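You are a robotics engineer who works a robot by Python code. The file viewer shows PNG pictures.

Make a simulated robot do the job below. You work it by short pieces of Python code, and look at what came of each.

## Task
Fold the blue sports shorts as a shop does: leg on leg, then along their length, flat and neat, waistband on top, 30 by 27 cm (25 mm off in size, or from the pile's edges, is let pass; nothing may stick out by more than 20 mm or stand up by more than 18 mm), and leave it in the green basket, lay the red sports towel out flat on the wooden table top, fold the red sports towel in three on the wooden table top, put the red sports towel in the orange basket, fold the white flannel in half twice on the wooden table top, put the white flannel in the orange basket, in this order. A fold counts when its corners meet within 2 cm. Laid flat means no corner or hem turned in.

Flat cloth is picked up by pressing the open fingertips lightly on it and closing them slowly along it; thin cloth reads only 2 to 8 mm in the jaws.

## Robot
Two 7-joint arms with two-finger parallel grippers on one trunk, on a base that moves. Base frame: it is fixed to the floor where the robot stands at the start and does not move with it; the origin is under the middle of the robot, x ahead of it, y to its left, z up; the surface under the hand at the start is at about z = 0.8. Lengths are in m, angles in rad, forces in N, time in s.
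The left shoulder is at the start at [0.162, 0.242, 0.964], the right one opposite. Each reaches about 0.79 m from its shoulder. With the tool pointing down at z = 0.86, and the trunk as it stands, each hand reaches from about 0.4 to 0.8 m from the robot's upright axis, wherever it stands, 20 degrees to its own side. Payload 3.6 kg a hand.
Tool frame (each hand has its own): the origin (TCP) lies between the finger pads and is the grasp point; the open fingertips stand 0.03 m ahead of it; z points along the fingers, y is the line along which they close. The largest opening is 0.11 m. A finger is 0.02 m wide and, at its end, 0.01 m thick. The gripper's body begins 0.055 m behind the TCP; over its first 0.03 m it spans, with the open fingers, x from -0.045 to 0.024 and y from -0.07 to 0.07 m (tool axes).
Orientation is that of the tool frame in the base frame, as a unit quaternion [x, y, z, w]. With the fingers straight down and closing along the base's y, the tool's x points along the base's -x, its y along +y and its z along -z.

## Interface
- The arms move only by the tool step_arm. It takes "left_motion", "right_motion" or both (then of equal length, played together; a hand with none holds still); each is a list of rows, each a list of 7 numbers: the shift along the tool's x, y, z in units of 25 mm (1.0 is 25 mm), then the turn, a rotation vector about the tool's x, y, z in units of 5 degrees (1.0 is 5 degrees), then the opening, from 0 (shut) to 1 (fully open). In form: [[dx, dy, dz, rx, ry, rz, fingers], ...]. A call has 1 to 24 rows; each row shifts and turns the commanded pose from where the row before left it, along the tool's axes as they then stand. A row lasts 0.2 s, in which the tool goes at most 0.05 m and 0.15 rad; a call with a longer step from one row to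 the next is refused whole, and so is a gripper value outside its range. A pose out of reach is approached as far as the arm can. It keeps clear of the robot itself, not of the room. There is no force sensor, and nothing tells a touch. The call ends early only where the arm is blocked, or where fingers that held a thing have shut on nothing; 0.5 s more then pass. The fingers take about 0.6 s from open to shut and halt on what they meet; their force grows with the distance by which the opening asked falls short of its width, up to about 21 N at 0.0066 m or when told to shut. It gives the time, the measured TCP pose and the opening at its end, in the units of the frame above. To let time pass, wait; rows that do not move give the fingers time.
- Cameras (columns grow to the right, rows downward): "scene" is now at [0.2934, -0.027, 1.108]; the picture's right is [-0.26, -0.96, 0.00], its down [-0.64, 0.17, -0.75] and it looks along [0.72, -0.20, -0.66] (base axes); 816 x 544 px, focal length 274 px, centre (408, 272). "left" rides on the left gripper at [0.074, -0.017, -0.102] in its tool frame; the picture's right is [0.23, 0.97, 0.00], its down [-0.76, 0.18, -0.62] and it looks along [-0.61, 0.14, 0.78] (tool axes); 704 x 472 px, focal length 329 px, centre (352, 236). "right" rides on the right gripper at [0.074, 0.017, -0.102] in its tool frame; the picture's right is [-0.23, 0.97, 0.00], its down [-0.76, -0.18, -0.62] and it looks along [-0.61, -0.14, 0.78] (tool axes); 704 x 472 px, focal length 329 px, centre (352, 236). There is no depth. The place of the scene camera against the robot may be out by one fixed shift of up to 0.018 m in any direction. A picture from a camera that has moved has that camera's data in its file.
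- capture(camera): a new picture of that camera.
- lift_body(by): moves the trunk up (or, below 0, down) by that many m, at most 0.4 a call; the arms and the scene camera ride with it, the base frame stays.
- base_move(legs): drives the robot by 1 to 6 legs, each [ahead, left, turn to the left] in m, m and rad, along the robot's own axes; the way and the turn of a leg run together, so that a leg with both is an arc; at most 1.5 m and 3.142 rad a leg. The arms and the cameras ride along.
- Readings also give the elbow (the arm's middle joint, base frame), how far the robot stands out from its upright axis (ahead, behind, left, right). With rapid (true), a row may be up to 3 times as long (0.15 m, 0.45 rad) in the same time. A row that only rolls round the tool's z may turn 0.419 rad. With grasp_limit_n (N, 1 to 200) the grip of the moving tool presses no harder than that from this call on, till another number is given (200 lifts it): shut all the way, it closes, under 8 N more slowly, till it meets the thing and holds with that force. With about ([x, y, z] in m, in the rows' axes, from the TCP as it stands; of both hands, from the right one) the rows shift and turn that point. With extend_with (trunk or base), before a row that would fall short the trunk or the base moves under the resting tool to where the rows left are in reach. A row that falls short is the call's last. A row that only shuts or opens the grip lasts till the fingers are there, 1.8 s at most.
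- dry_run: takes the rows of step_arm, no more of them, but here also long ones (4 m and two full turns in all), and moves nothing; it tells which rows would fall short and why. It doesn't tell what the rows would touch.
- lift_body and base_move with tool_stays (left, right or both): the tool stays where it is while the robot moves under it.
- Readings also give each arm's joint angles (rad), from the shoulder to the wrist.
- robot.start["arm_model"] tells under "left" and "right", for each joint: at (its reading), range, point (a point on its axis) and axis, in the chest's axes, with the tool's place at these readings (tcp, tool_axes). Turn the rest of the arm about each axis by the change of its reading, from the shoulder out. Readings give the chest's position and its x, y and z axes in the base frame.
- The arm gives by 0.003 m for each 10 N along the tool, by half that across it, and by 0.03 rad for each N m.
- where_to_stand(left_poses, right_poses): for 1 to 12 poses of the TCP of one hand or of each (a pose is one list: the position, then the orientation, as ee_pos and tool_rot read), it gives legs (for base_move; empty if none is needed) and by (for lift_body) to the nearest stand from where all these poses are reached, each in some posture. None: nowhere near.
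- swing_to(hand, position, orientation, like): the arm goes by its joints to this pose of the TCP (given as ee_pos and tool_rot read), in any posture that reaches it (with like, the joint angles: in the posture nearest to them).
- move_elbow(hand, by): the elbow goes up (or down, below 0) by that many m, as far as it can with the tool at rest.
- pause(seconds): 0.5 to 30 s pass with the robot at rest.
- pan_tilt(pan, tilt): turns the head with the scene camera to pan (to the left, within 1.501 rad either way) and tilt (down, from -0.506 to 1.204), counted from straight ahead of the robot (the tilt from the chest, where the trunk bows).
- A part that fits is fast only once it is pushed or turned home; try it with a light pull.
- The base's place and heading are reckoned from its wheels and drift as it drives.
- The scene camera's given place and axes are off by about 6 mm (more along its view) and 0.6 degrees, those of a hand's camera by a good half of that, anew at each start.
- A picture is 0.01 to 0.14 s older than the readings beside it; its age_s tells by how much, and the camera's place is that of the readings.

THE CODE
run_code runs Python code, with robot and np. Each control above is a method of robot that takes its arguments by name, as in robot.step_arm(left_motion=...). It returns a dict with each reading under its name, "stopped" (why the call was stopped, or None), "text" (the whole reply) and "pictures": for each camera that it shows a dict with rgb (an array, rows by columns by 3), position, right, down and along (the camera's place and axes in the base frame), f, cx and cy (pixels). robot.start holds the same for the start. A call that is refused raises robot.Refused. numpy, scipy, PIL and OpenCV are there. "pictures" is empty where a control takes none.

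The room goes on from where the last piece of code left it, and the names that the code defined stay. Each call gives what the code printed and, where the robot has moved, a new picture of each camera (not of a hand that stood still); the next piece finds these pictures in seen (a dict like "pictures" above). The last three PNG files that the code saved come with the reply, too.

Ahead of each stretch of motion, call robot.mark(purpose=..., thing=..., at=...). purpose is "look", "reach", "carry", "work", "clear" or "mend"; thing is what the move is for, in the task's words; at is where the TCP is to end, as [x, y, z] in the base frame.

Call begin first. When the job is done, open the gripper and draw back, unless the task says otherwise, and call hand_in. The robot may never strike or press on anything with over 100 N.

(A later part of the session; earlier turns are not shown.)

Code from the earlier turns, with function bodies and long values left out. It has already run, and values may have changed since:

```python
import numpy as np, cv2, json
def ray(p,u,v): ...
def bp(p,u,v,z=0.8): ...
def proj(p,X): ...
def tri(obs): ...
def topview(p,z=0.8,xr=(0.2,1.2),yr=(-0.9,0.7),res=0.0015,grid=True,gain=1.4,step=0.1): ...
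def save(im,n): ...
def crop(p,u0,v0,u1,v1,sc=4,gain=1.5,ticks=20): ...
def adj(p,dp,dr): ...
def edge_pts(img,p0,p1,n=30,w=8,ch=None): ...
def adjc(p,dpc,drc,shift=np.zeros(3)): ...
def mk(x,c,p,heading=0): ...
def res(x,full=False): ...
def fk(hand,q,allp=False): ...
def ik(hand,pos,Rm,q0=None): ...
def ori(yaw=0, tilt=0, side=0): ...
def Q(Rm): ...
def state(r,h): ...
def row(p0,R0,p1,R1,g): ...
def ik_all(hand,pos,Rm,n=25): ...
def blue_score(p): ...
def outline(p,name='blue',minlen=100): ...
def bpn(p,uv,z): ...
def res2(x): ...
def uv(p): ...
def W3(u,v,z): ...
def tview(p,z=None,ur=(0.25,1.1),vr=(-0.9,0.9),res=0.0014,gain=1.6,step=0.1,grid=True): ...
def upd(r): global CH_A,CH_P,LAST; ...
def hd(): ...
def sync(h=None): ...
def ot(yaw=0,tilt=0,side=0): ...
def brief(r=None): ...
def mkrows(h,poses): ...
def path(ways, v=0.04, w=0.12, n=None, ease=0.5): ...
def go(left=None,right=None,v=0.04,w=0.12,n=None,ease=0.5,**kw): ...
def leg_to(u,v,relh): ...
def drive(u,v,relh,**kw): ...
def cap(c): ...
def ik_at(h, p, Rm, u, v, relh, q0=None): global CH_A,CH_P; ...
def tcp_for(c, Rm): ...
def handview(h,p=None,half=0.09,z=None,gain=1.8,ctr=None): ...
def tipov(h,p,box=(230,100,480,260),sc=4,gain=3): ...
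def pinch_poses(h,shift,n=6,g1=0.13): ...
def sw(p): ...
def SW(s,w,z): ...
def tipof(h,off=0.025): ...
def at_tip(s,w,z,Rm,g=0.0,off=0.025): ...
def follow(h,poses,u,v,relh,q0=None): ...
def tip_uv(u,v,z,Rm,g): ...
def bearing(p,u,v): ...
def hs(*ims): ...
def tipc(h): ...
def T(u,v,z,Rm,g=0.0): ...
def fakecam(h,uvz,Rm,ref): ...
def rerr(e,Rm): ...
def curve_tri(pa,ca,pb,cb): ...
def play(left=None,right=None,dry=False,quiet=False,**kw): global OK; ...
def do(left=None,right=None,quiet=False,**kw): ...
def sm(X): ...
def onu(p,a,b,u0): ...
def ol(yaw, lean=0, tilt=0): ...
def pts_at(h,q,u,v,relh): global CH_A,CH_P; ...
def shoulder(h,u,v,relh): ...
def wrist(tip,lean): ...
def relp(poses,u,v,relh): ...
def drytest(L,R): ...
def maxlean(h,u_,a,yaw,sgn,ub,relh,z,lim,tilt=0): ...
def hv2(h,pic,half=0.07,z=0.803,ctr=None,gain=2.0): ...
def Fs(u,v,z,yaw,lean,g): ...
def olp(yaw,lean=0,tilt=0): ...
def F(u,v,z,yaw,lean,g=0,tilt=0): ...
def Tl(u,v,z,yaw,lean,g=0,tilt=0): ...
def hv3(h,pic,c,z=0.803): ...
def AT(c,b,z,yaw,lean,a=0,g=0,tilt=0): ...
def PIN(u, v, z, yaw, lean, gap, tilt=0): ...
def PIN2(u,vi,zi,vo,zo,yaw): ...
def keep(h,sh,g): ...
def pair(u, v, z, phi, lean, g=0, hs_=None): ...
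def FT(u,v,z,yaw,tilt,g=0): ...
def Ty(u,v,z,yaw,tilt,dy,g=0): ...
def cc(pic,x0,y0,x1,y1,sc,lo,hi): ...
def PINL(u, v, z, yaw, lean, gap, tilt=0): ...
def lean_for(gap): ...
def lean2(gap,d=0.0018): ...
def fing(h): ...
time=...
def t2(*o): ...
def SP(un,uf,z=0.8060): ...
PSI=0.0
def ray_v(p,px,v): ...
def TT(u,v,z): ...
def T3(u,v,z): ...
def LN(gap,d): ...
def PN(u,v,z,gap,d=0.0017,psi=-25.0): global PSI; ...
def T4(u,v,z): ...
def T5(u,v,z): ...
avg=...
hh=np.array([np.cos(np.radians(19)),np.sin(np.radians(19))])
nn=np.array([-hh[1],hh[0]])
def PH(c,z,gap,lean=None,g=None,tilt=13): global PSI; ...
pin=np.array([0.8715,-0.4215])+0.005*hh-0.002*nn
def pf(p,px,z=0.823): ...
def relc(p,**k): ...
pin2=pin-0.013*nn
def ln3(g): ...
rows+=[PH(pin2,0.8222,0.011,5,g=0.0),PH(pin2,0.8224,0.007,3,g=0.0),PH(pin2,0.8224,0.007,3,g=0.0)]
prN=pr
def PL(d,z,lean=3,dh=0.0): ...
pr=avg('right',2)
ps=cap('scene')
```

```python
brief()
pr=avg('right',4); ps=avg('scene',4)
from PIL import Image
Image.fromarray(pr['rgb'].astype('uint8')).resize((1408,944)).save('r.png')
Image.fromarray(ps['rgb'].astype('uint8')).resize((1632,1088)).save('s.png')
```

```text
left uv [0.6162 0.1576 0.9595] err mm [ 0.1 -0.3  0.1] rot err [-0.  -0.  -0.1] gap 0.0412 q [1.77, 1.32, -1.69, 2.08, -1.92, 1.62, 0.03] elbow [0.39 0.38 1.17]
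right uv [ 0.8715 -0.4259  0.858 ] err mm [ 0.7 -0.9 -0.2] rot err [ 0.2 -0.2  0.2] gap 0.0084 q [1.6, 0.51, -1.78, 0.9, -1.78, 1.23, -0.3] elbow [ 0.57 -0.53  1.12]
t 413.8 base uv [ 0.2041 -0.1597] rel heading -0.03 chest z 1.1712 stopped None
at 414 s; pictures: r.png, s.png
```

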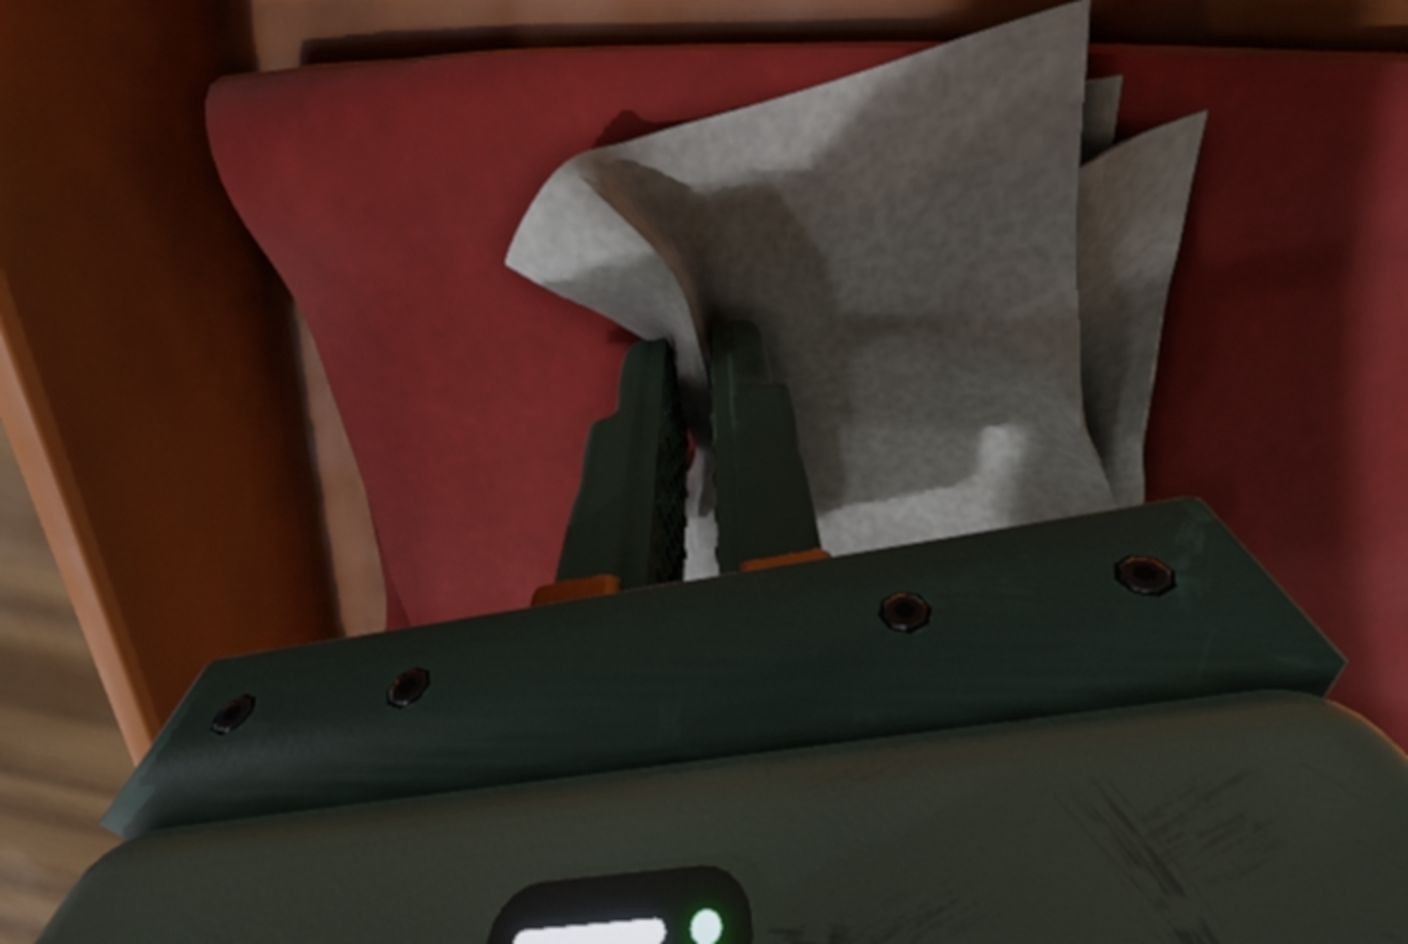

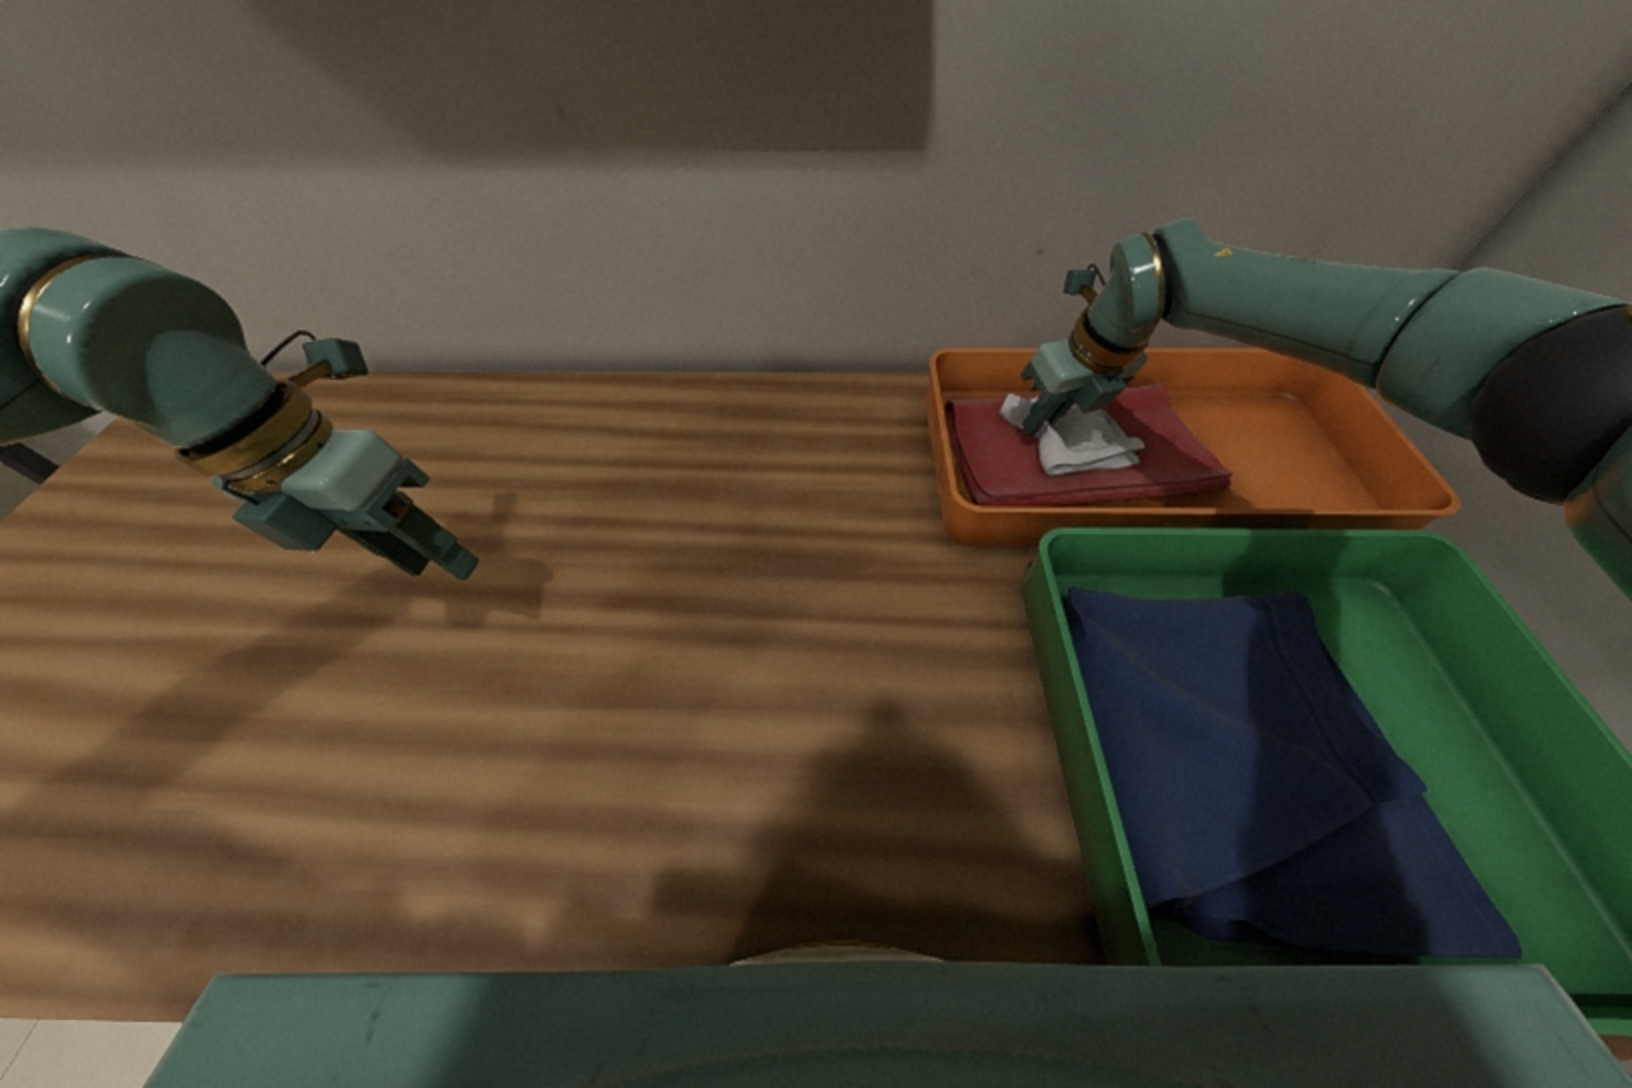

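```python
p0=pr; s0=ps
relc(p0,bottom=(561,37.5),third=(603.5,55),top=(544.5,0))
P=PL(0.016,0.8285)
robot.mark(purpose='mend',thing='white flannel',at=[float(x) for x in P[0]])
do(right=[P],v=0.004)
pr=avg('right',4); ps=avg('scene',6)
Image.fromarray(pr['rgb'].astype('uint8')).resize((1408,944)).save('r.png')
save(hs([crop(s0,480,170,600,260,sc=7),crop(ps,480,170,600,260,sc=7)]) if False else np.hstack([crop(s0,480,170,600,260,sc=7),crop(ps,480,170,600,260,sc=7)]),'s.png')
```

```text
bottom [ 0.9421 -0.4883] {'third': (np.float64(-8.9), np.float64(-13.8)), 'top': (np.float64(12.8), np.float64(6.4))}
left uv [0.6162 0.1576 0.9595] err mm [ 0.1 -0.3  0.1] rot err [-0.  -0.  -0.1] gap 0.0412 q [1.77, 1.32, -1.69, 2.08, -1.92, 1.62, 0.03] elbow [0.39 0.38 1.17]
right uv [ 0.8697 -0.4193  0.8583] err mm [ 0.8 -0.   0.1] rot err [ 0.2 -0.2  0.2] gap 0.0084 q [1.6, 0.5, -1.79, 0.92, -1.79, 1.23, -0.27] elbow [ 0.57 -0.53  1.12]
t 414.4 base uv [ 0.2041 -0.1597] rel heading -0.03 chest z 1.1712 stopped None
at 414 s; pictures: scene, right, r.png, s.png
```

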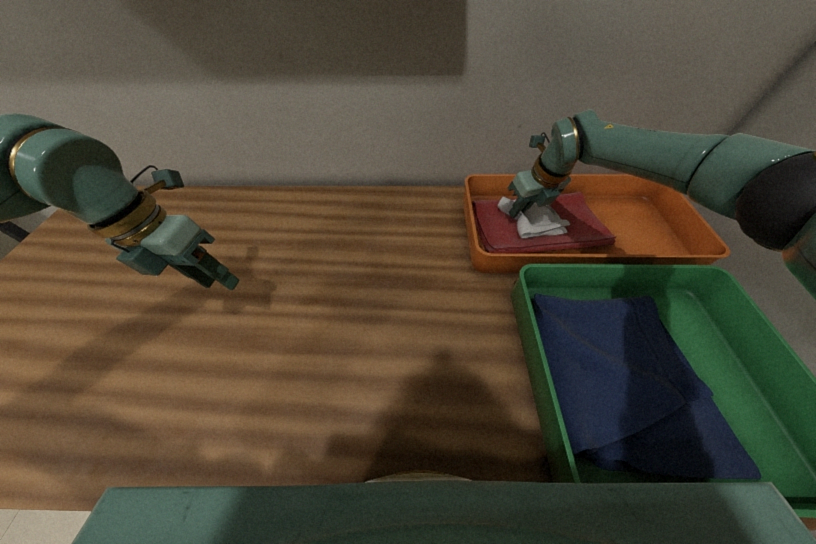

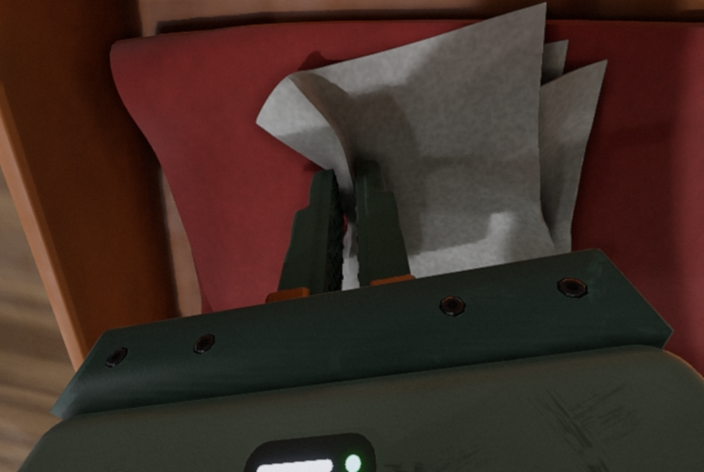

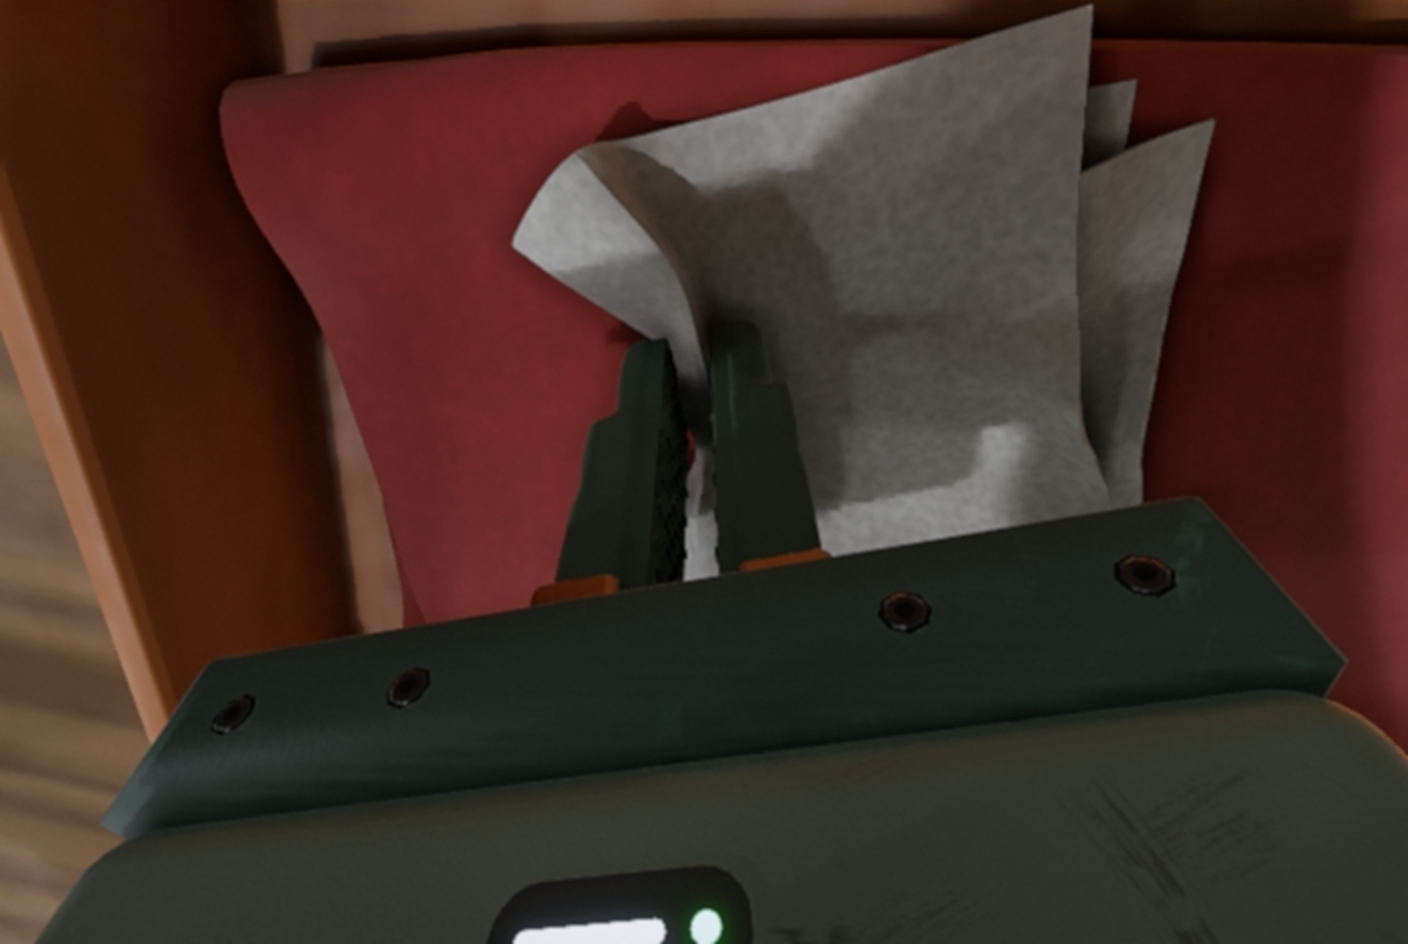

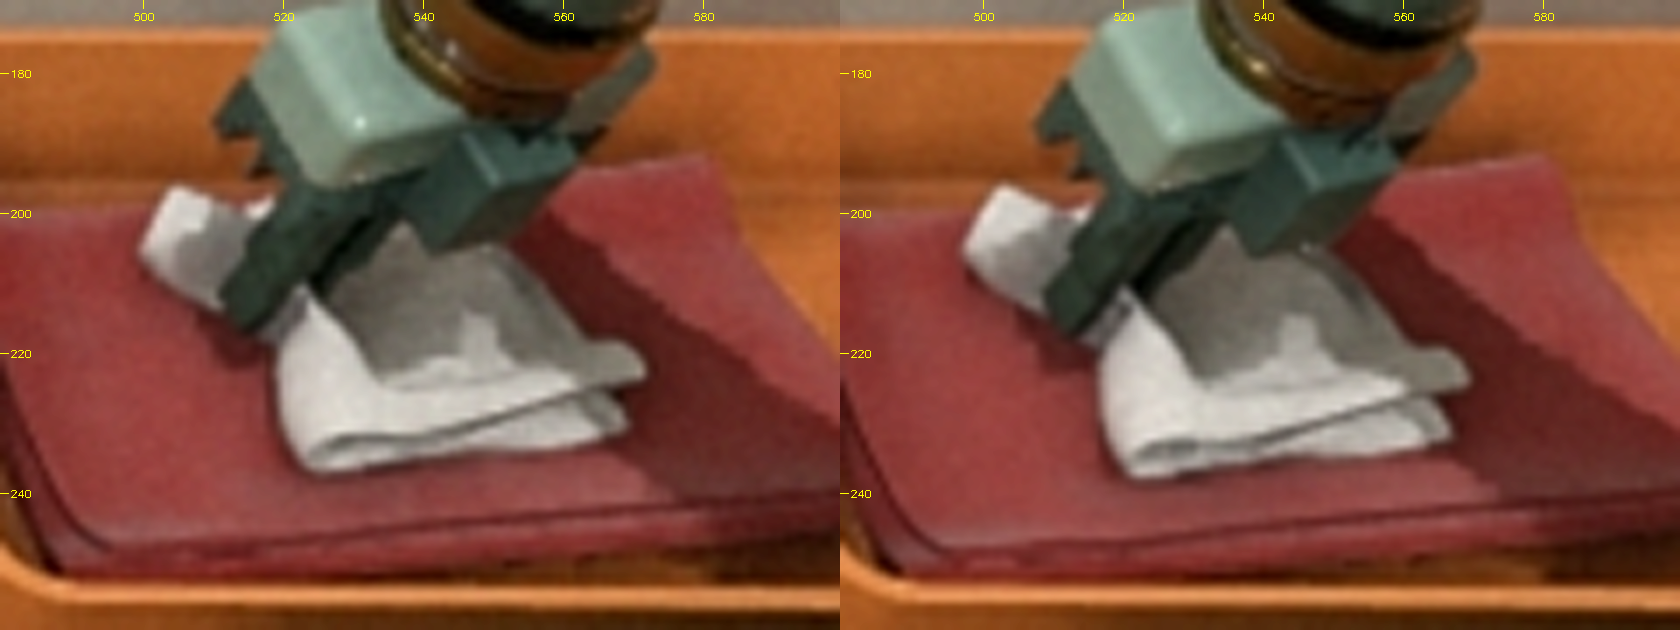

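```python
relc(pr,bottom=(568,39.5),third=(607,59.5),top=(546,2))
for n,x in dict(bottom=(561,37.5),third=(603.5,55),top=(544.5,0)).items(): print(n,np.round(pf(p0,x,0.823),4))
for n,x in dict(bottom=(568,39.5),third=(607,59.5),top=(546,2)).items(): print(n,np.round(pf(pr,x,0.823),4))
save(crop(pr,480,0,640,130,sc=8,gain=2.2),'r.png')
save(tview(pr,0.823,(0.80,0.99),(-0.58,-0.33),res=0.00022,step=0.02,gain=2),'t.png')
pl=avg('left',3); save(pl['rgb'],'l.png')
```

```text
bottom [ 0.9398 -0.4848] {'third': (np.float64(-9.5), np.float64(-12.7)), 'top': (np.float64(13.3), np.float64(8.2))}
bottom [ 0.942  -0.4879]
third [ 0.9382 -0.5045]
top [ 0.9522 -0.4783]
bottom [ 0.9397 -0.4844]
third [ 0.935  -0.5001]
top [ 0.9497 -0.4729]
at 414 s; pictures: r.png, t.png, l.png
```

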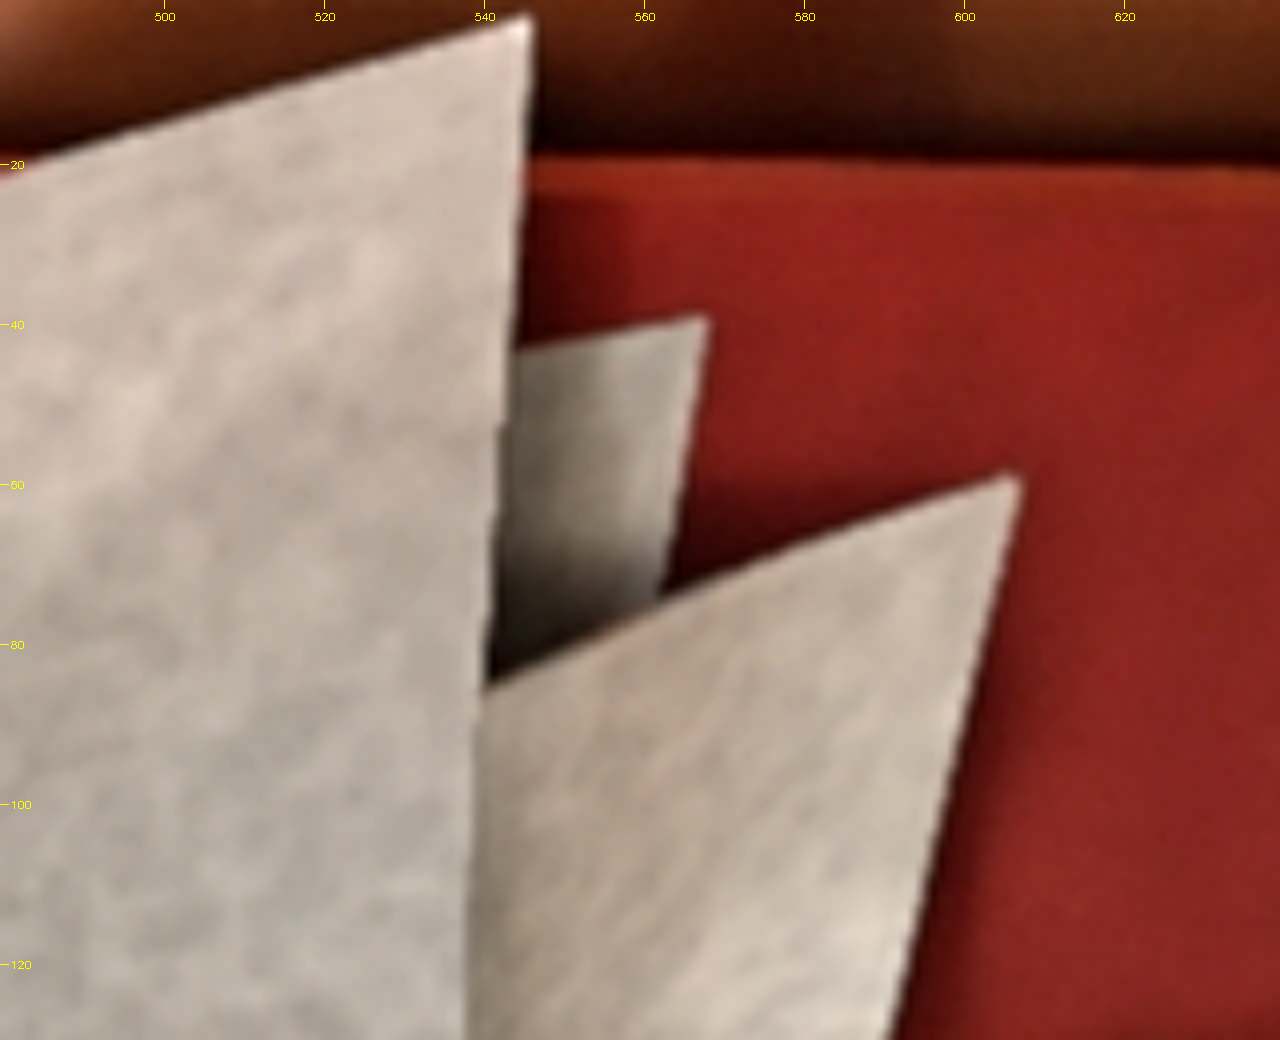

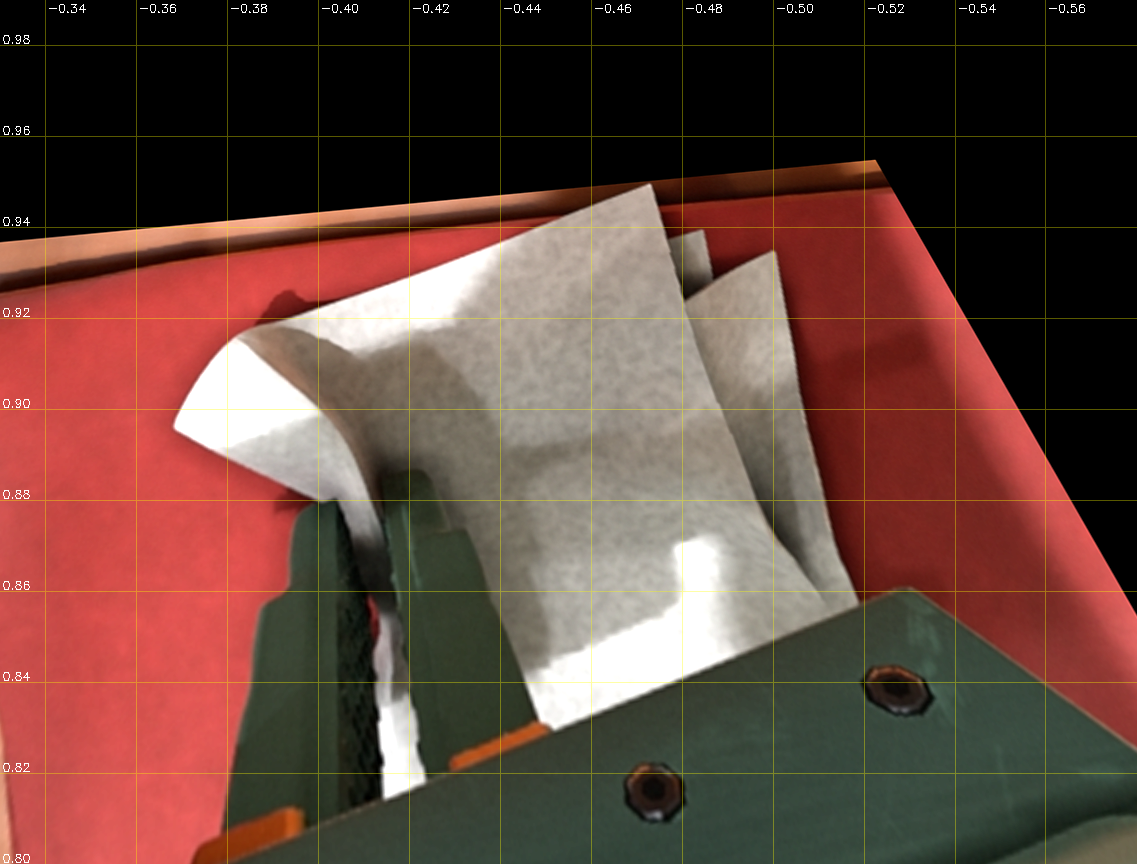

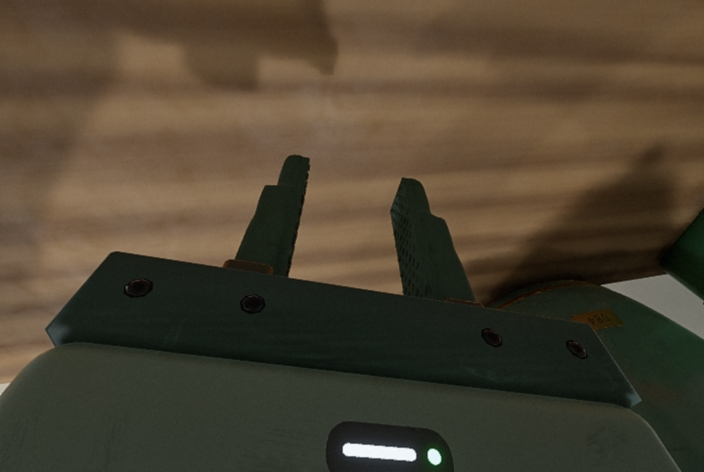

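```python
def body(P):
    p,Rm,g=P
    pts=[p+Rm@np.array([x,y,z]) for x in(-0.045,0.024) for y in(-0.07,0.07) for z in(-0.055,-0.085)]
    return np.array([uv(q) for q in pts])
for ln in (3,15,25,30,35):
    P=PL(0.018,0.827,ln)
    b=body(P); i=np.argsort(b[:,2])[:4]
    print(ln,'z axis',np.round(uv(P[1][:,2])-uv(np.zeros(3)),2),'low pts',np.round(b[i],3).tolist())
    go(right=[P],dry=True); print(OK)
```

```text
3 z axis [ 0.2   0.12 -0.97] low pts [[0.839, -0.504, 0.896], [0.793, -0.372, 0.904], [0.902, -0.483, 0.912], [0.857, -0.351, 0.919]]
True
15 z axis [ 0.13  0.31 -0.94] low pts [[0.843, -0.516, 0.882], [0.908, -0.498, 0.897], [0.839, -0.525, 0.91], [0.799, -0.388, 0.918]]
True
25 z axis [ 0.08  0.46 -0.88] low pts [[0.845, -0.524, 0.867], [0.911, -0.508, 0.881], [0.843, -0.537, 0.894], [0.909, -0.522, 0.908]]
True
30 z axis [ 0.05  0.53 -0.84] low pts [[0.846, -0.526, 0.86], [0.912, -0.512, 0.873], [0.845, -0.542, 0.885], [0.911, -0.528, 0.898]]
DRY right hand would fall short: row 5 (row 5: the arm is stretched; short by 0.003 m and 0.07 rad; the last pose is in reach with the trunk moved by -0.1 m; with extend_with the robot looks for a place from which the rows are in reach)
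False
35 z axis [ 0.03  0.6  -0.8 ] low pts [[0.847, -0.528, 0.852], [0.913, -0.515, 0.865], [0.846, -0.547, 0.876], [0.913, -0.533, 0.889]]
DRY right hand would fall short: row 5, 6 (row 5: the arm is stretched; short by 0.003 m and 0.087 rad; the last pose is in reach with the trunk moved by -0.15 m; with extend_with the robot looks for a place from which the rows are in reach)
False
at 414 s; pictures: scene
```

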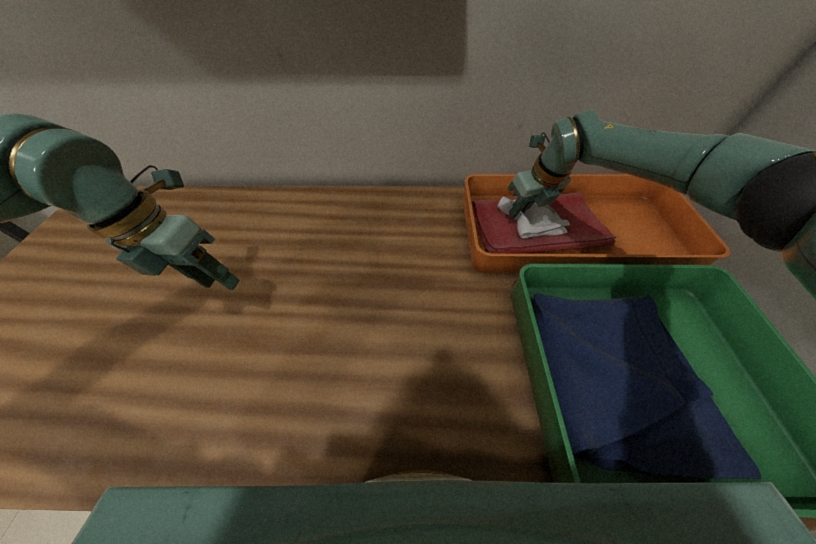

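```python
for ln in (-10,-20,-25,-30,-35):
    P=PL(0.018,0.829,ln)
    b=body(P); i=np.argsort(b[:,2])[:4]
    print(ln,'z axis',np.round(uv(P[1][:,2])-uv(np.zeros(3)),2),'low pts',np.round(b[i],3).tolist())
    go(right=[P],dry=True); print(OK)
save(tview(ps,0.872,(0.68,1.02),(-0.62,-0.22),res=0.0005,step=0.05),'t.png')
```

```text
-10 z axis [ 0.27 -0.09 -0.96] low pts [[0.788, -0.357, 0.888], [0.851, -0.333, 0.903], [0.833, -0.488, 0.912], [0.78, -0.355, 0.917]]
True
-20 z axis [ 0.32 -0.24 -0.92] low pts [[0.785, -0.349, 0.872], [0.847, -0.322, 0.887], [0.775, -0.341, 0.9], [0.837, -0.315, 0.914]]
True
-25 z axis [ 0.35 -0.32 -0.88] low pts [[0.784, -0.346, 0.864], [0.845, -0.317, 0.878], [0.774, -0.336, 0.89], [0.835, -0.308, 0.904]]
True
-30 z axis [ 0.37 -0.39 -0.84] low pts [[0.783, -0.343, 0.855], [0.844, -0.314, 0.869], [0.772, -0.331, 0.881], [0.833, -0.302, 0.894]]
True
-35 z axis [ 0.39 -0.46 -0.8 ] low pts [[0.783, -0.341, 0.846], [0.843, -0.311, 0.859], [0.771, -0.328, 0.87], [0.831, -0.297, 0.883]]
True
at 414 s; pictures: scene, t.png
```

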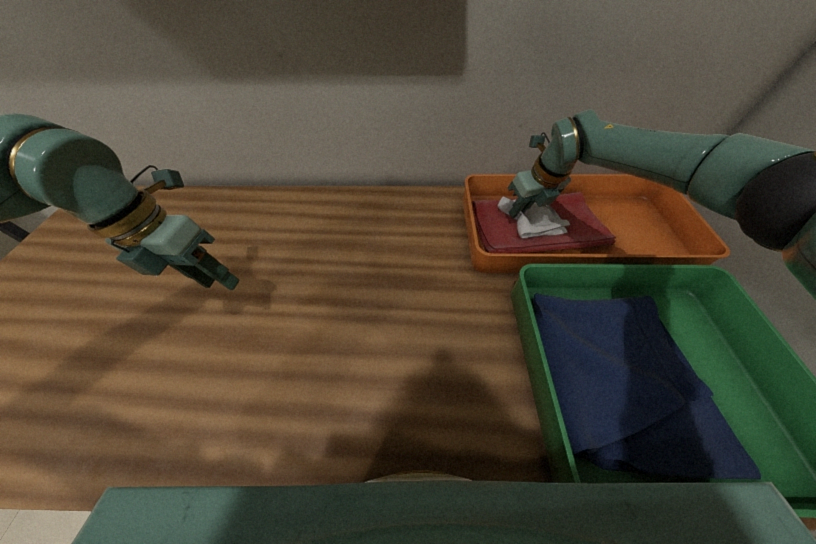

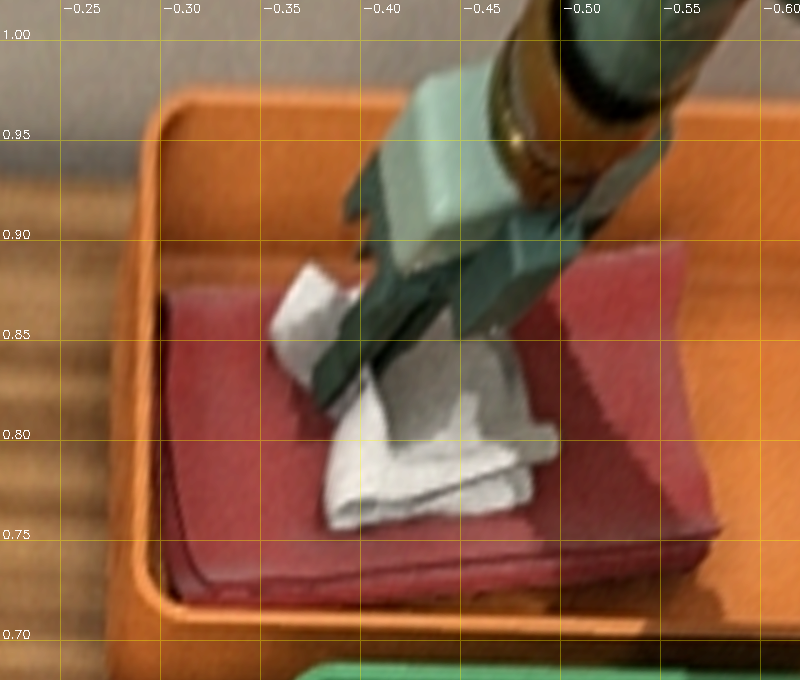

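```python
p1=pr
P=PL(0.017,0.8315,-30)
robot.mark(purpose='mend',thing='white flannel',at=[float(x) for x in P[0]])
do(right=[PL(0.0165,0.830,-14),P],v=0.015,w=0.07)
pr=avg('right',4); ps=avg('scene',6)
Image.fromarray(pr['rgb'].astype('uint8')).resize((1408,944)).save('r.png')
save(crop(ps,460,170,600,260,sc=7),'s.png')
save(tview(pr,0.823,(0.80,0.99),(-0.58,-0.33),res=0.00022,step=0.02,gain=2),'t.png')
```

```text
left uv [0.6162 0.1576 0.9595] err mm [ 0.1 -0.3  0.1] rot err [-0.  -0.  -0.1] gap 0.0412 q [1.77, 1.32, -1.69, 2.08, -1.92, 1.62, 0.03] elbow [0.39 0.38 1.17]
right uv [ 0.8645 -0.4029  0.8548] err mm [ 1.1  0.6 -0.3] rot err [ 0.2 -0.2  0. ] gap 0.0048 q [1.74, 0.32, -2.17, 1.14, -2.3, 1.31, 0.29] elbow [ 0.59 -0.48  1.15]
t 416.9 base uv [ 0.2041 -0.1597] rel heading -0.03 chest z 1.1712 stopped None
at 417 s; pictures: scene, right, r.png, s.png, t.png
```

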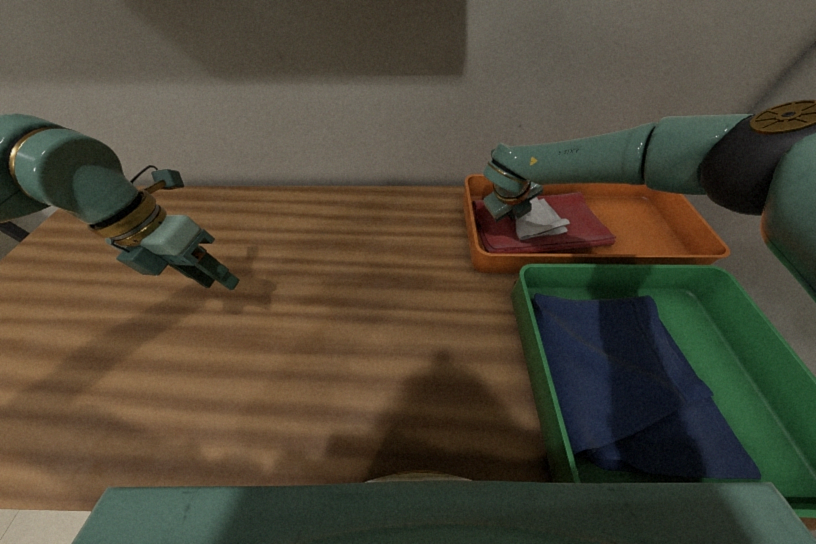

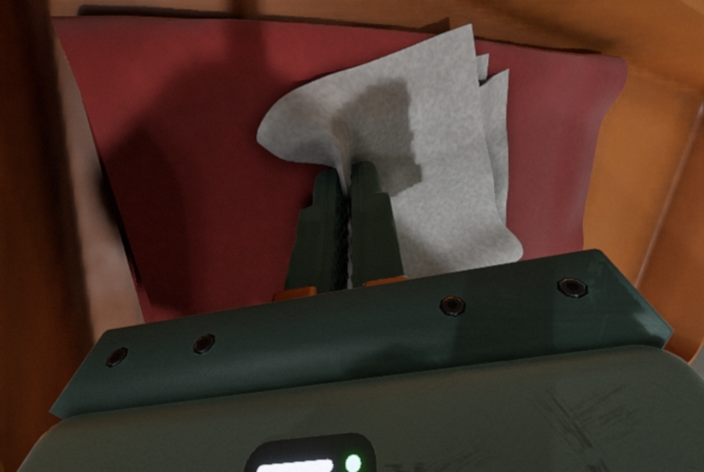

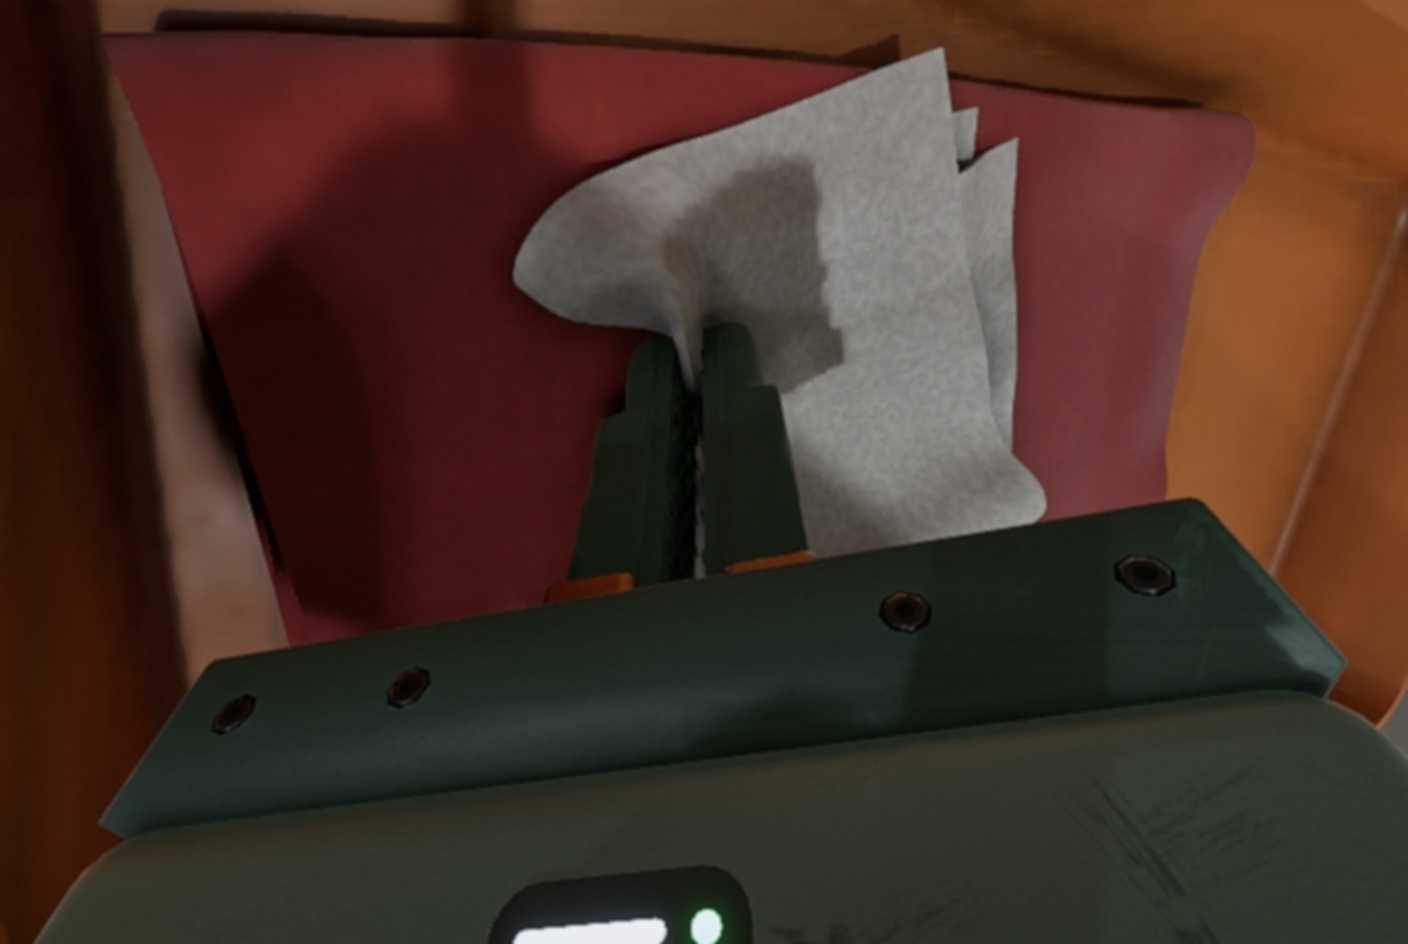

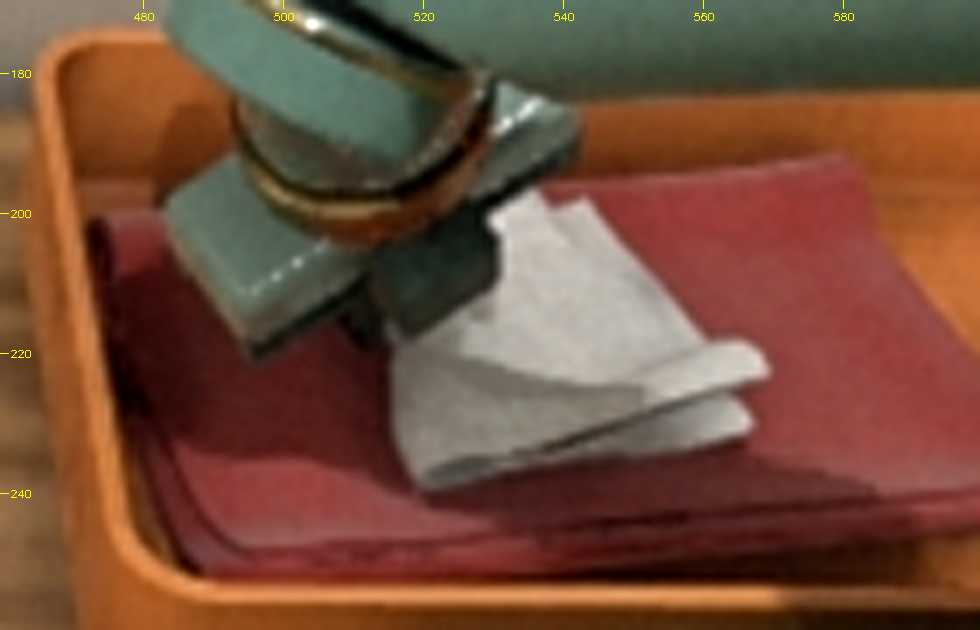

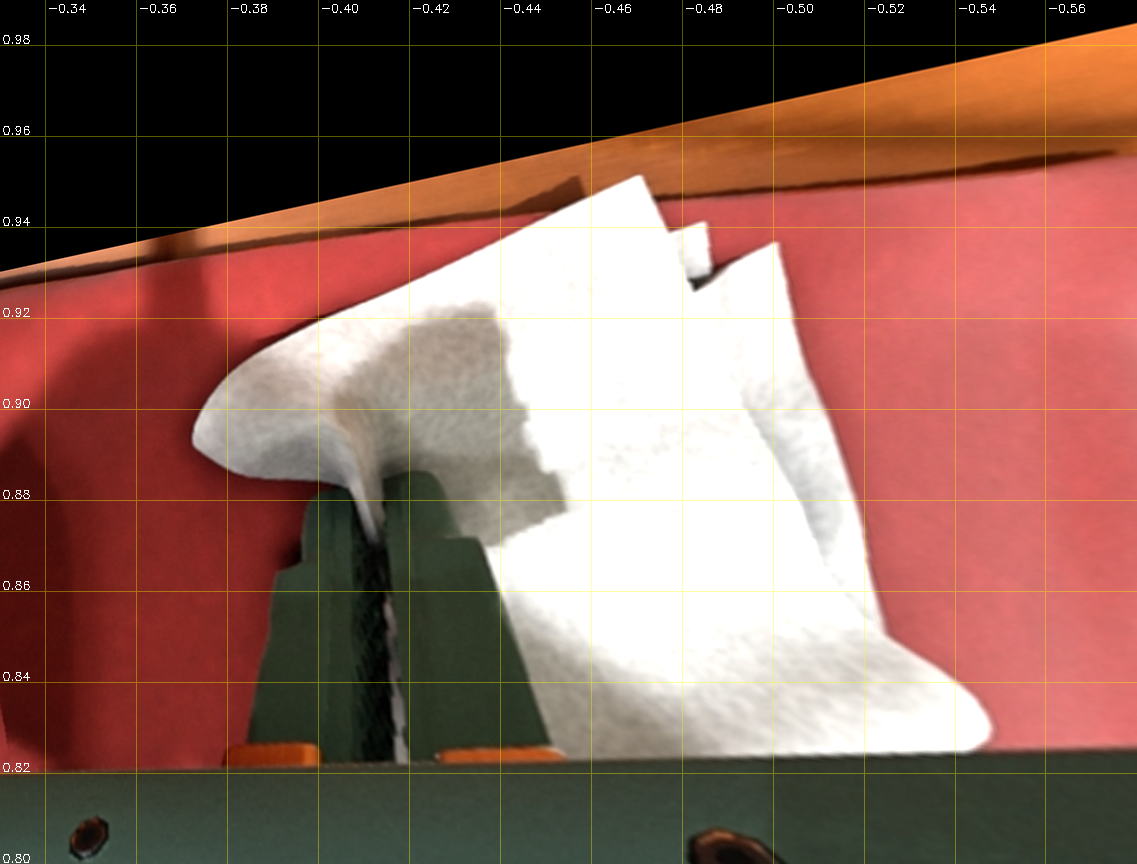

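```python
save(crop(pr,440,10,540,110,sc=10,gain=1.7,ticks=10),'r.png')
for n,a,b in (('bottom',(568,39.5),(488.5,53.8)),('third',(607,59.5),(508.6,68.6)),('top',(546,2),(471.3,23.5))):
    print(n,t2((p1,*a),(pr,*b)),np.round(pf(pr,b,0.823),4))
relc(pr,bottom=(488.5,53.8),third=(508.6,68.6),top=(471.3,23.5))
print(uv(pr['position']),uv(p1['position']))
```

```text
bottom (array([ 0.9401, -0.4836,  0.8243]), [array([ 0. , -2.1]), array([0.1, 1.6])]) [ 0.9412 -0.4847]
third (array([ 0.9356, -0.499 ,  0.8247]), [array([ 0.1, -2.5]), array([0.1, 1.8])]) [ 0.9369 -0.5005]
top (array([ 0.9514, -0.4733,  0.8205]), [array([ 0. , -4.3]), array([0.1, 3.1])]) [ 0.9516 -0.4706]
bottom [ 0.9415 -0.4857] {'third': (np.float64(-9.2), np.float64(-11.9)), 'top': (np.float64(14.4), np.float64(11.5))}
[ 0.89666628 -0.34762226  0.9591352 ] [ 0.92230206 -0.42444591  0.96810898]
at 417 s; pictures: r.png
```

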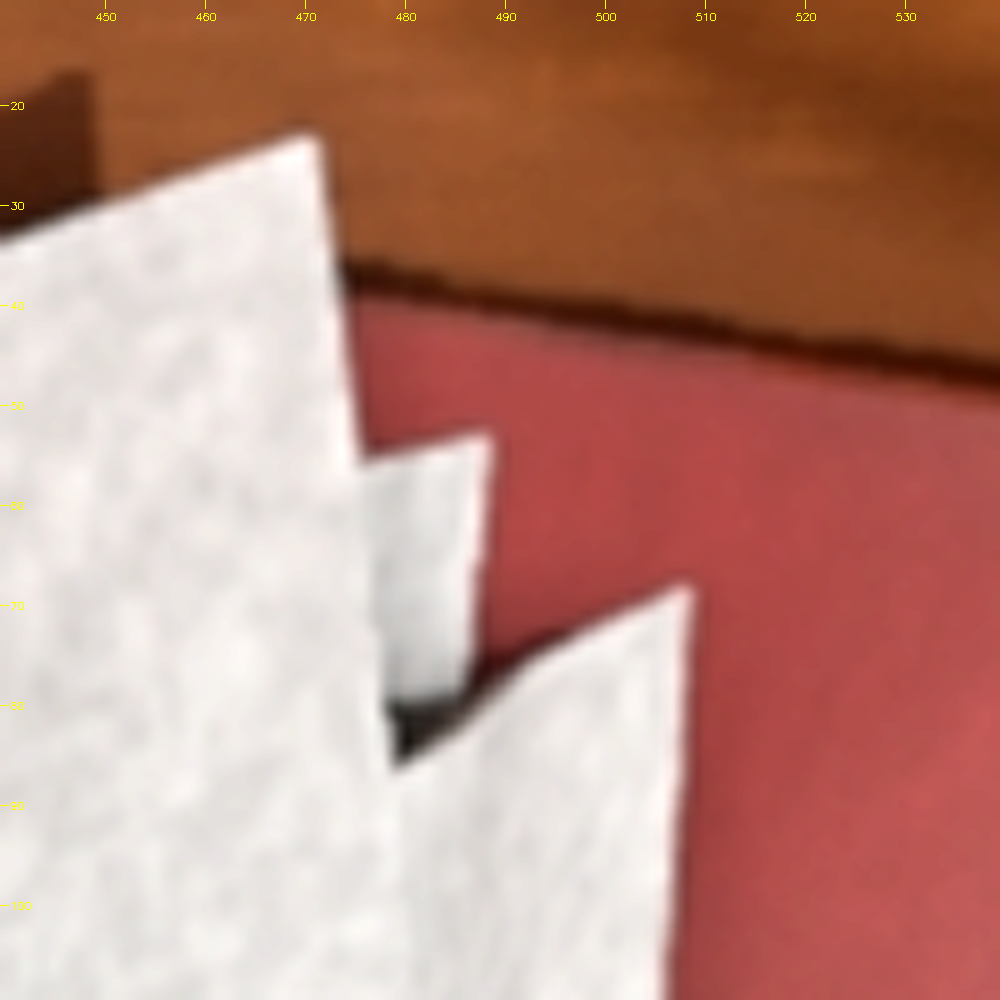

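```python
c=pin2+0.017*nn
def PR(c,z,gap,lean,tilt=13):
    global PSI
    PSI=19.0
    p=PINL(c[0],c[1],z,-180,lean,gap,tilt); PSI=0.0
    return p
print(np.round(uv(PL(0.017,0.8315,-30)[0]),4),np.round(uv(PR(c,0.8315,0.007,-30)[0]),4))
HV=Tl(0.895,-0.455,0.875,-185,0,0.0,22)
a=PR(c+0.001*nn,0.8325,0.014,-24); b=PR(c+0.003*nn,0.834,0.032,-10); d=PR(c+0.006*nn,0.858,0.036,-3,16)
robot.mark(purpose='clear',thing='white flannel',at=[float(x) for x in d[0]])
do(right=[a,b,d],v=0.014,w=0.08)
pr=avg('right',4); ps=avg('scene',6)
Image.fromarray(pr['rgb'].astype('uint8')).resize((1408,944)).save('r.png')
save(crop(ps,460,170,600,260,sc=7),'s.png')
save(tview(pr,0.823,(0.78,0.99),(-0.58,-0.33),res=0.00022,step=0.02,gain=1.4),'t.png')
```

```text
[ 0.8635 -0.4035  0.8551] [ 0.8635 -0.4035  0.8551]
left uv [0.6163 0.1577 0.9594] err mm [ 0.2 -0.2  0. ] rot err [0. 0. 0.] gap 0.0412 q [1.77, 1.32, -1.69, 2.08, -1.92, 1.62, 0.03] elbow [0.39 0.38 1.17]
right uv [ 0.8605 -0.3965  0.8858] err mm [ 1.1  0.1 -0.1] rot err [-0.  -0.1  0. ] gap 0.0364 q [1.71, 0.54, -1.89, 1.17, -1.93, 1.18, 0.01] elbow [ 0.57 -0.54  1.15]
t 418.9 base uv [ 0.2041 -0.1597] rel heading -0.03 chest z 1.1712 stopped None
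at 419 s; pictures: scene, right, r.png, s.png, t.png
```

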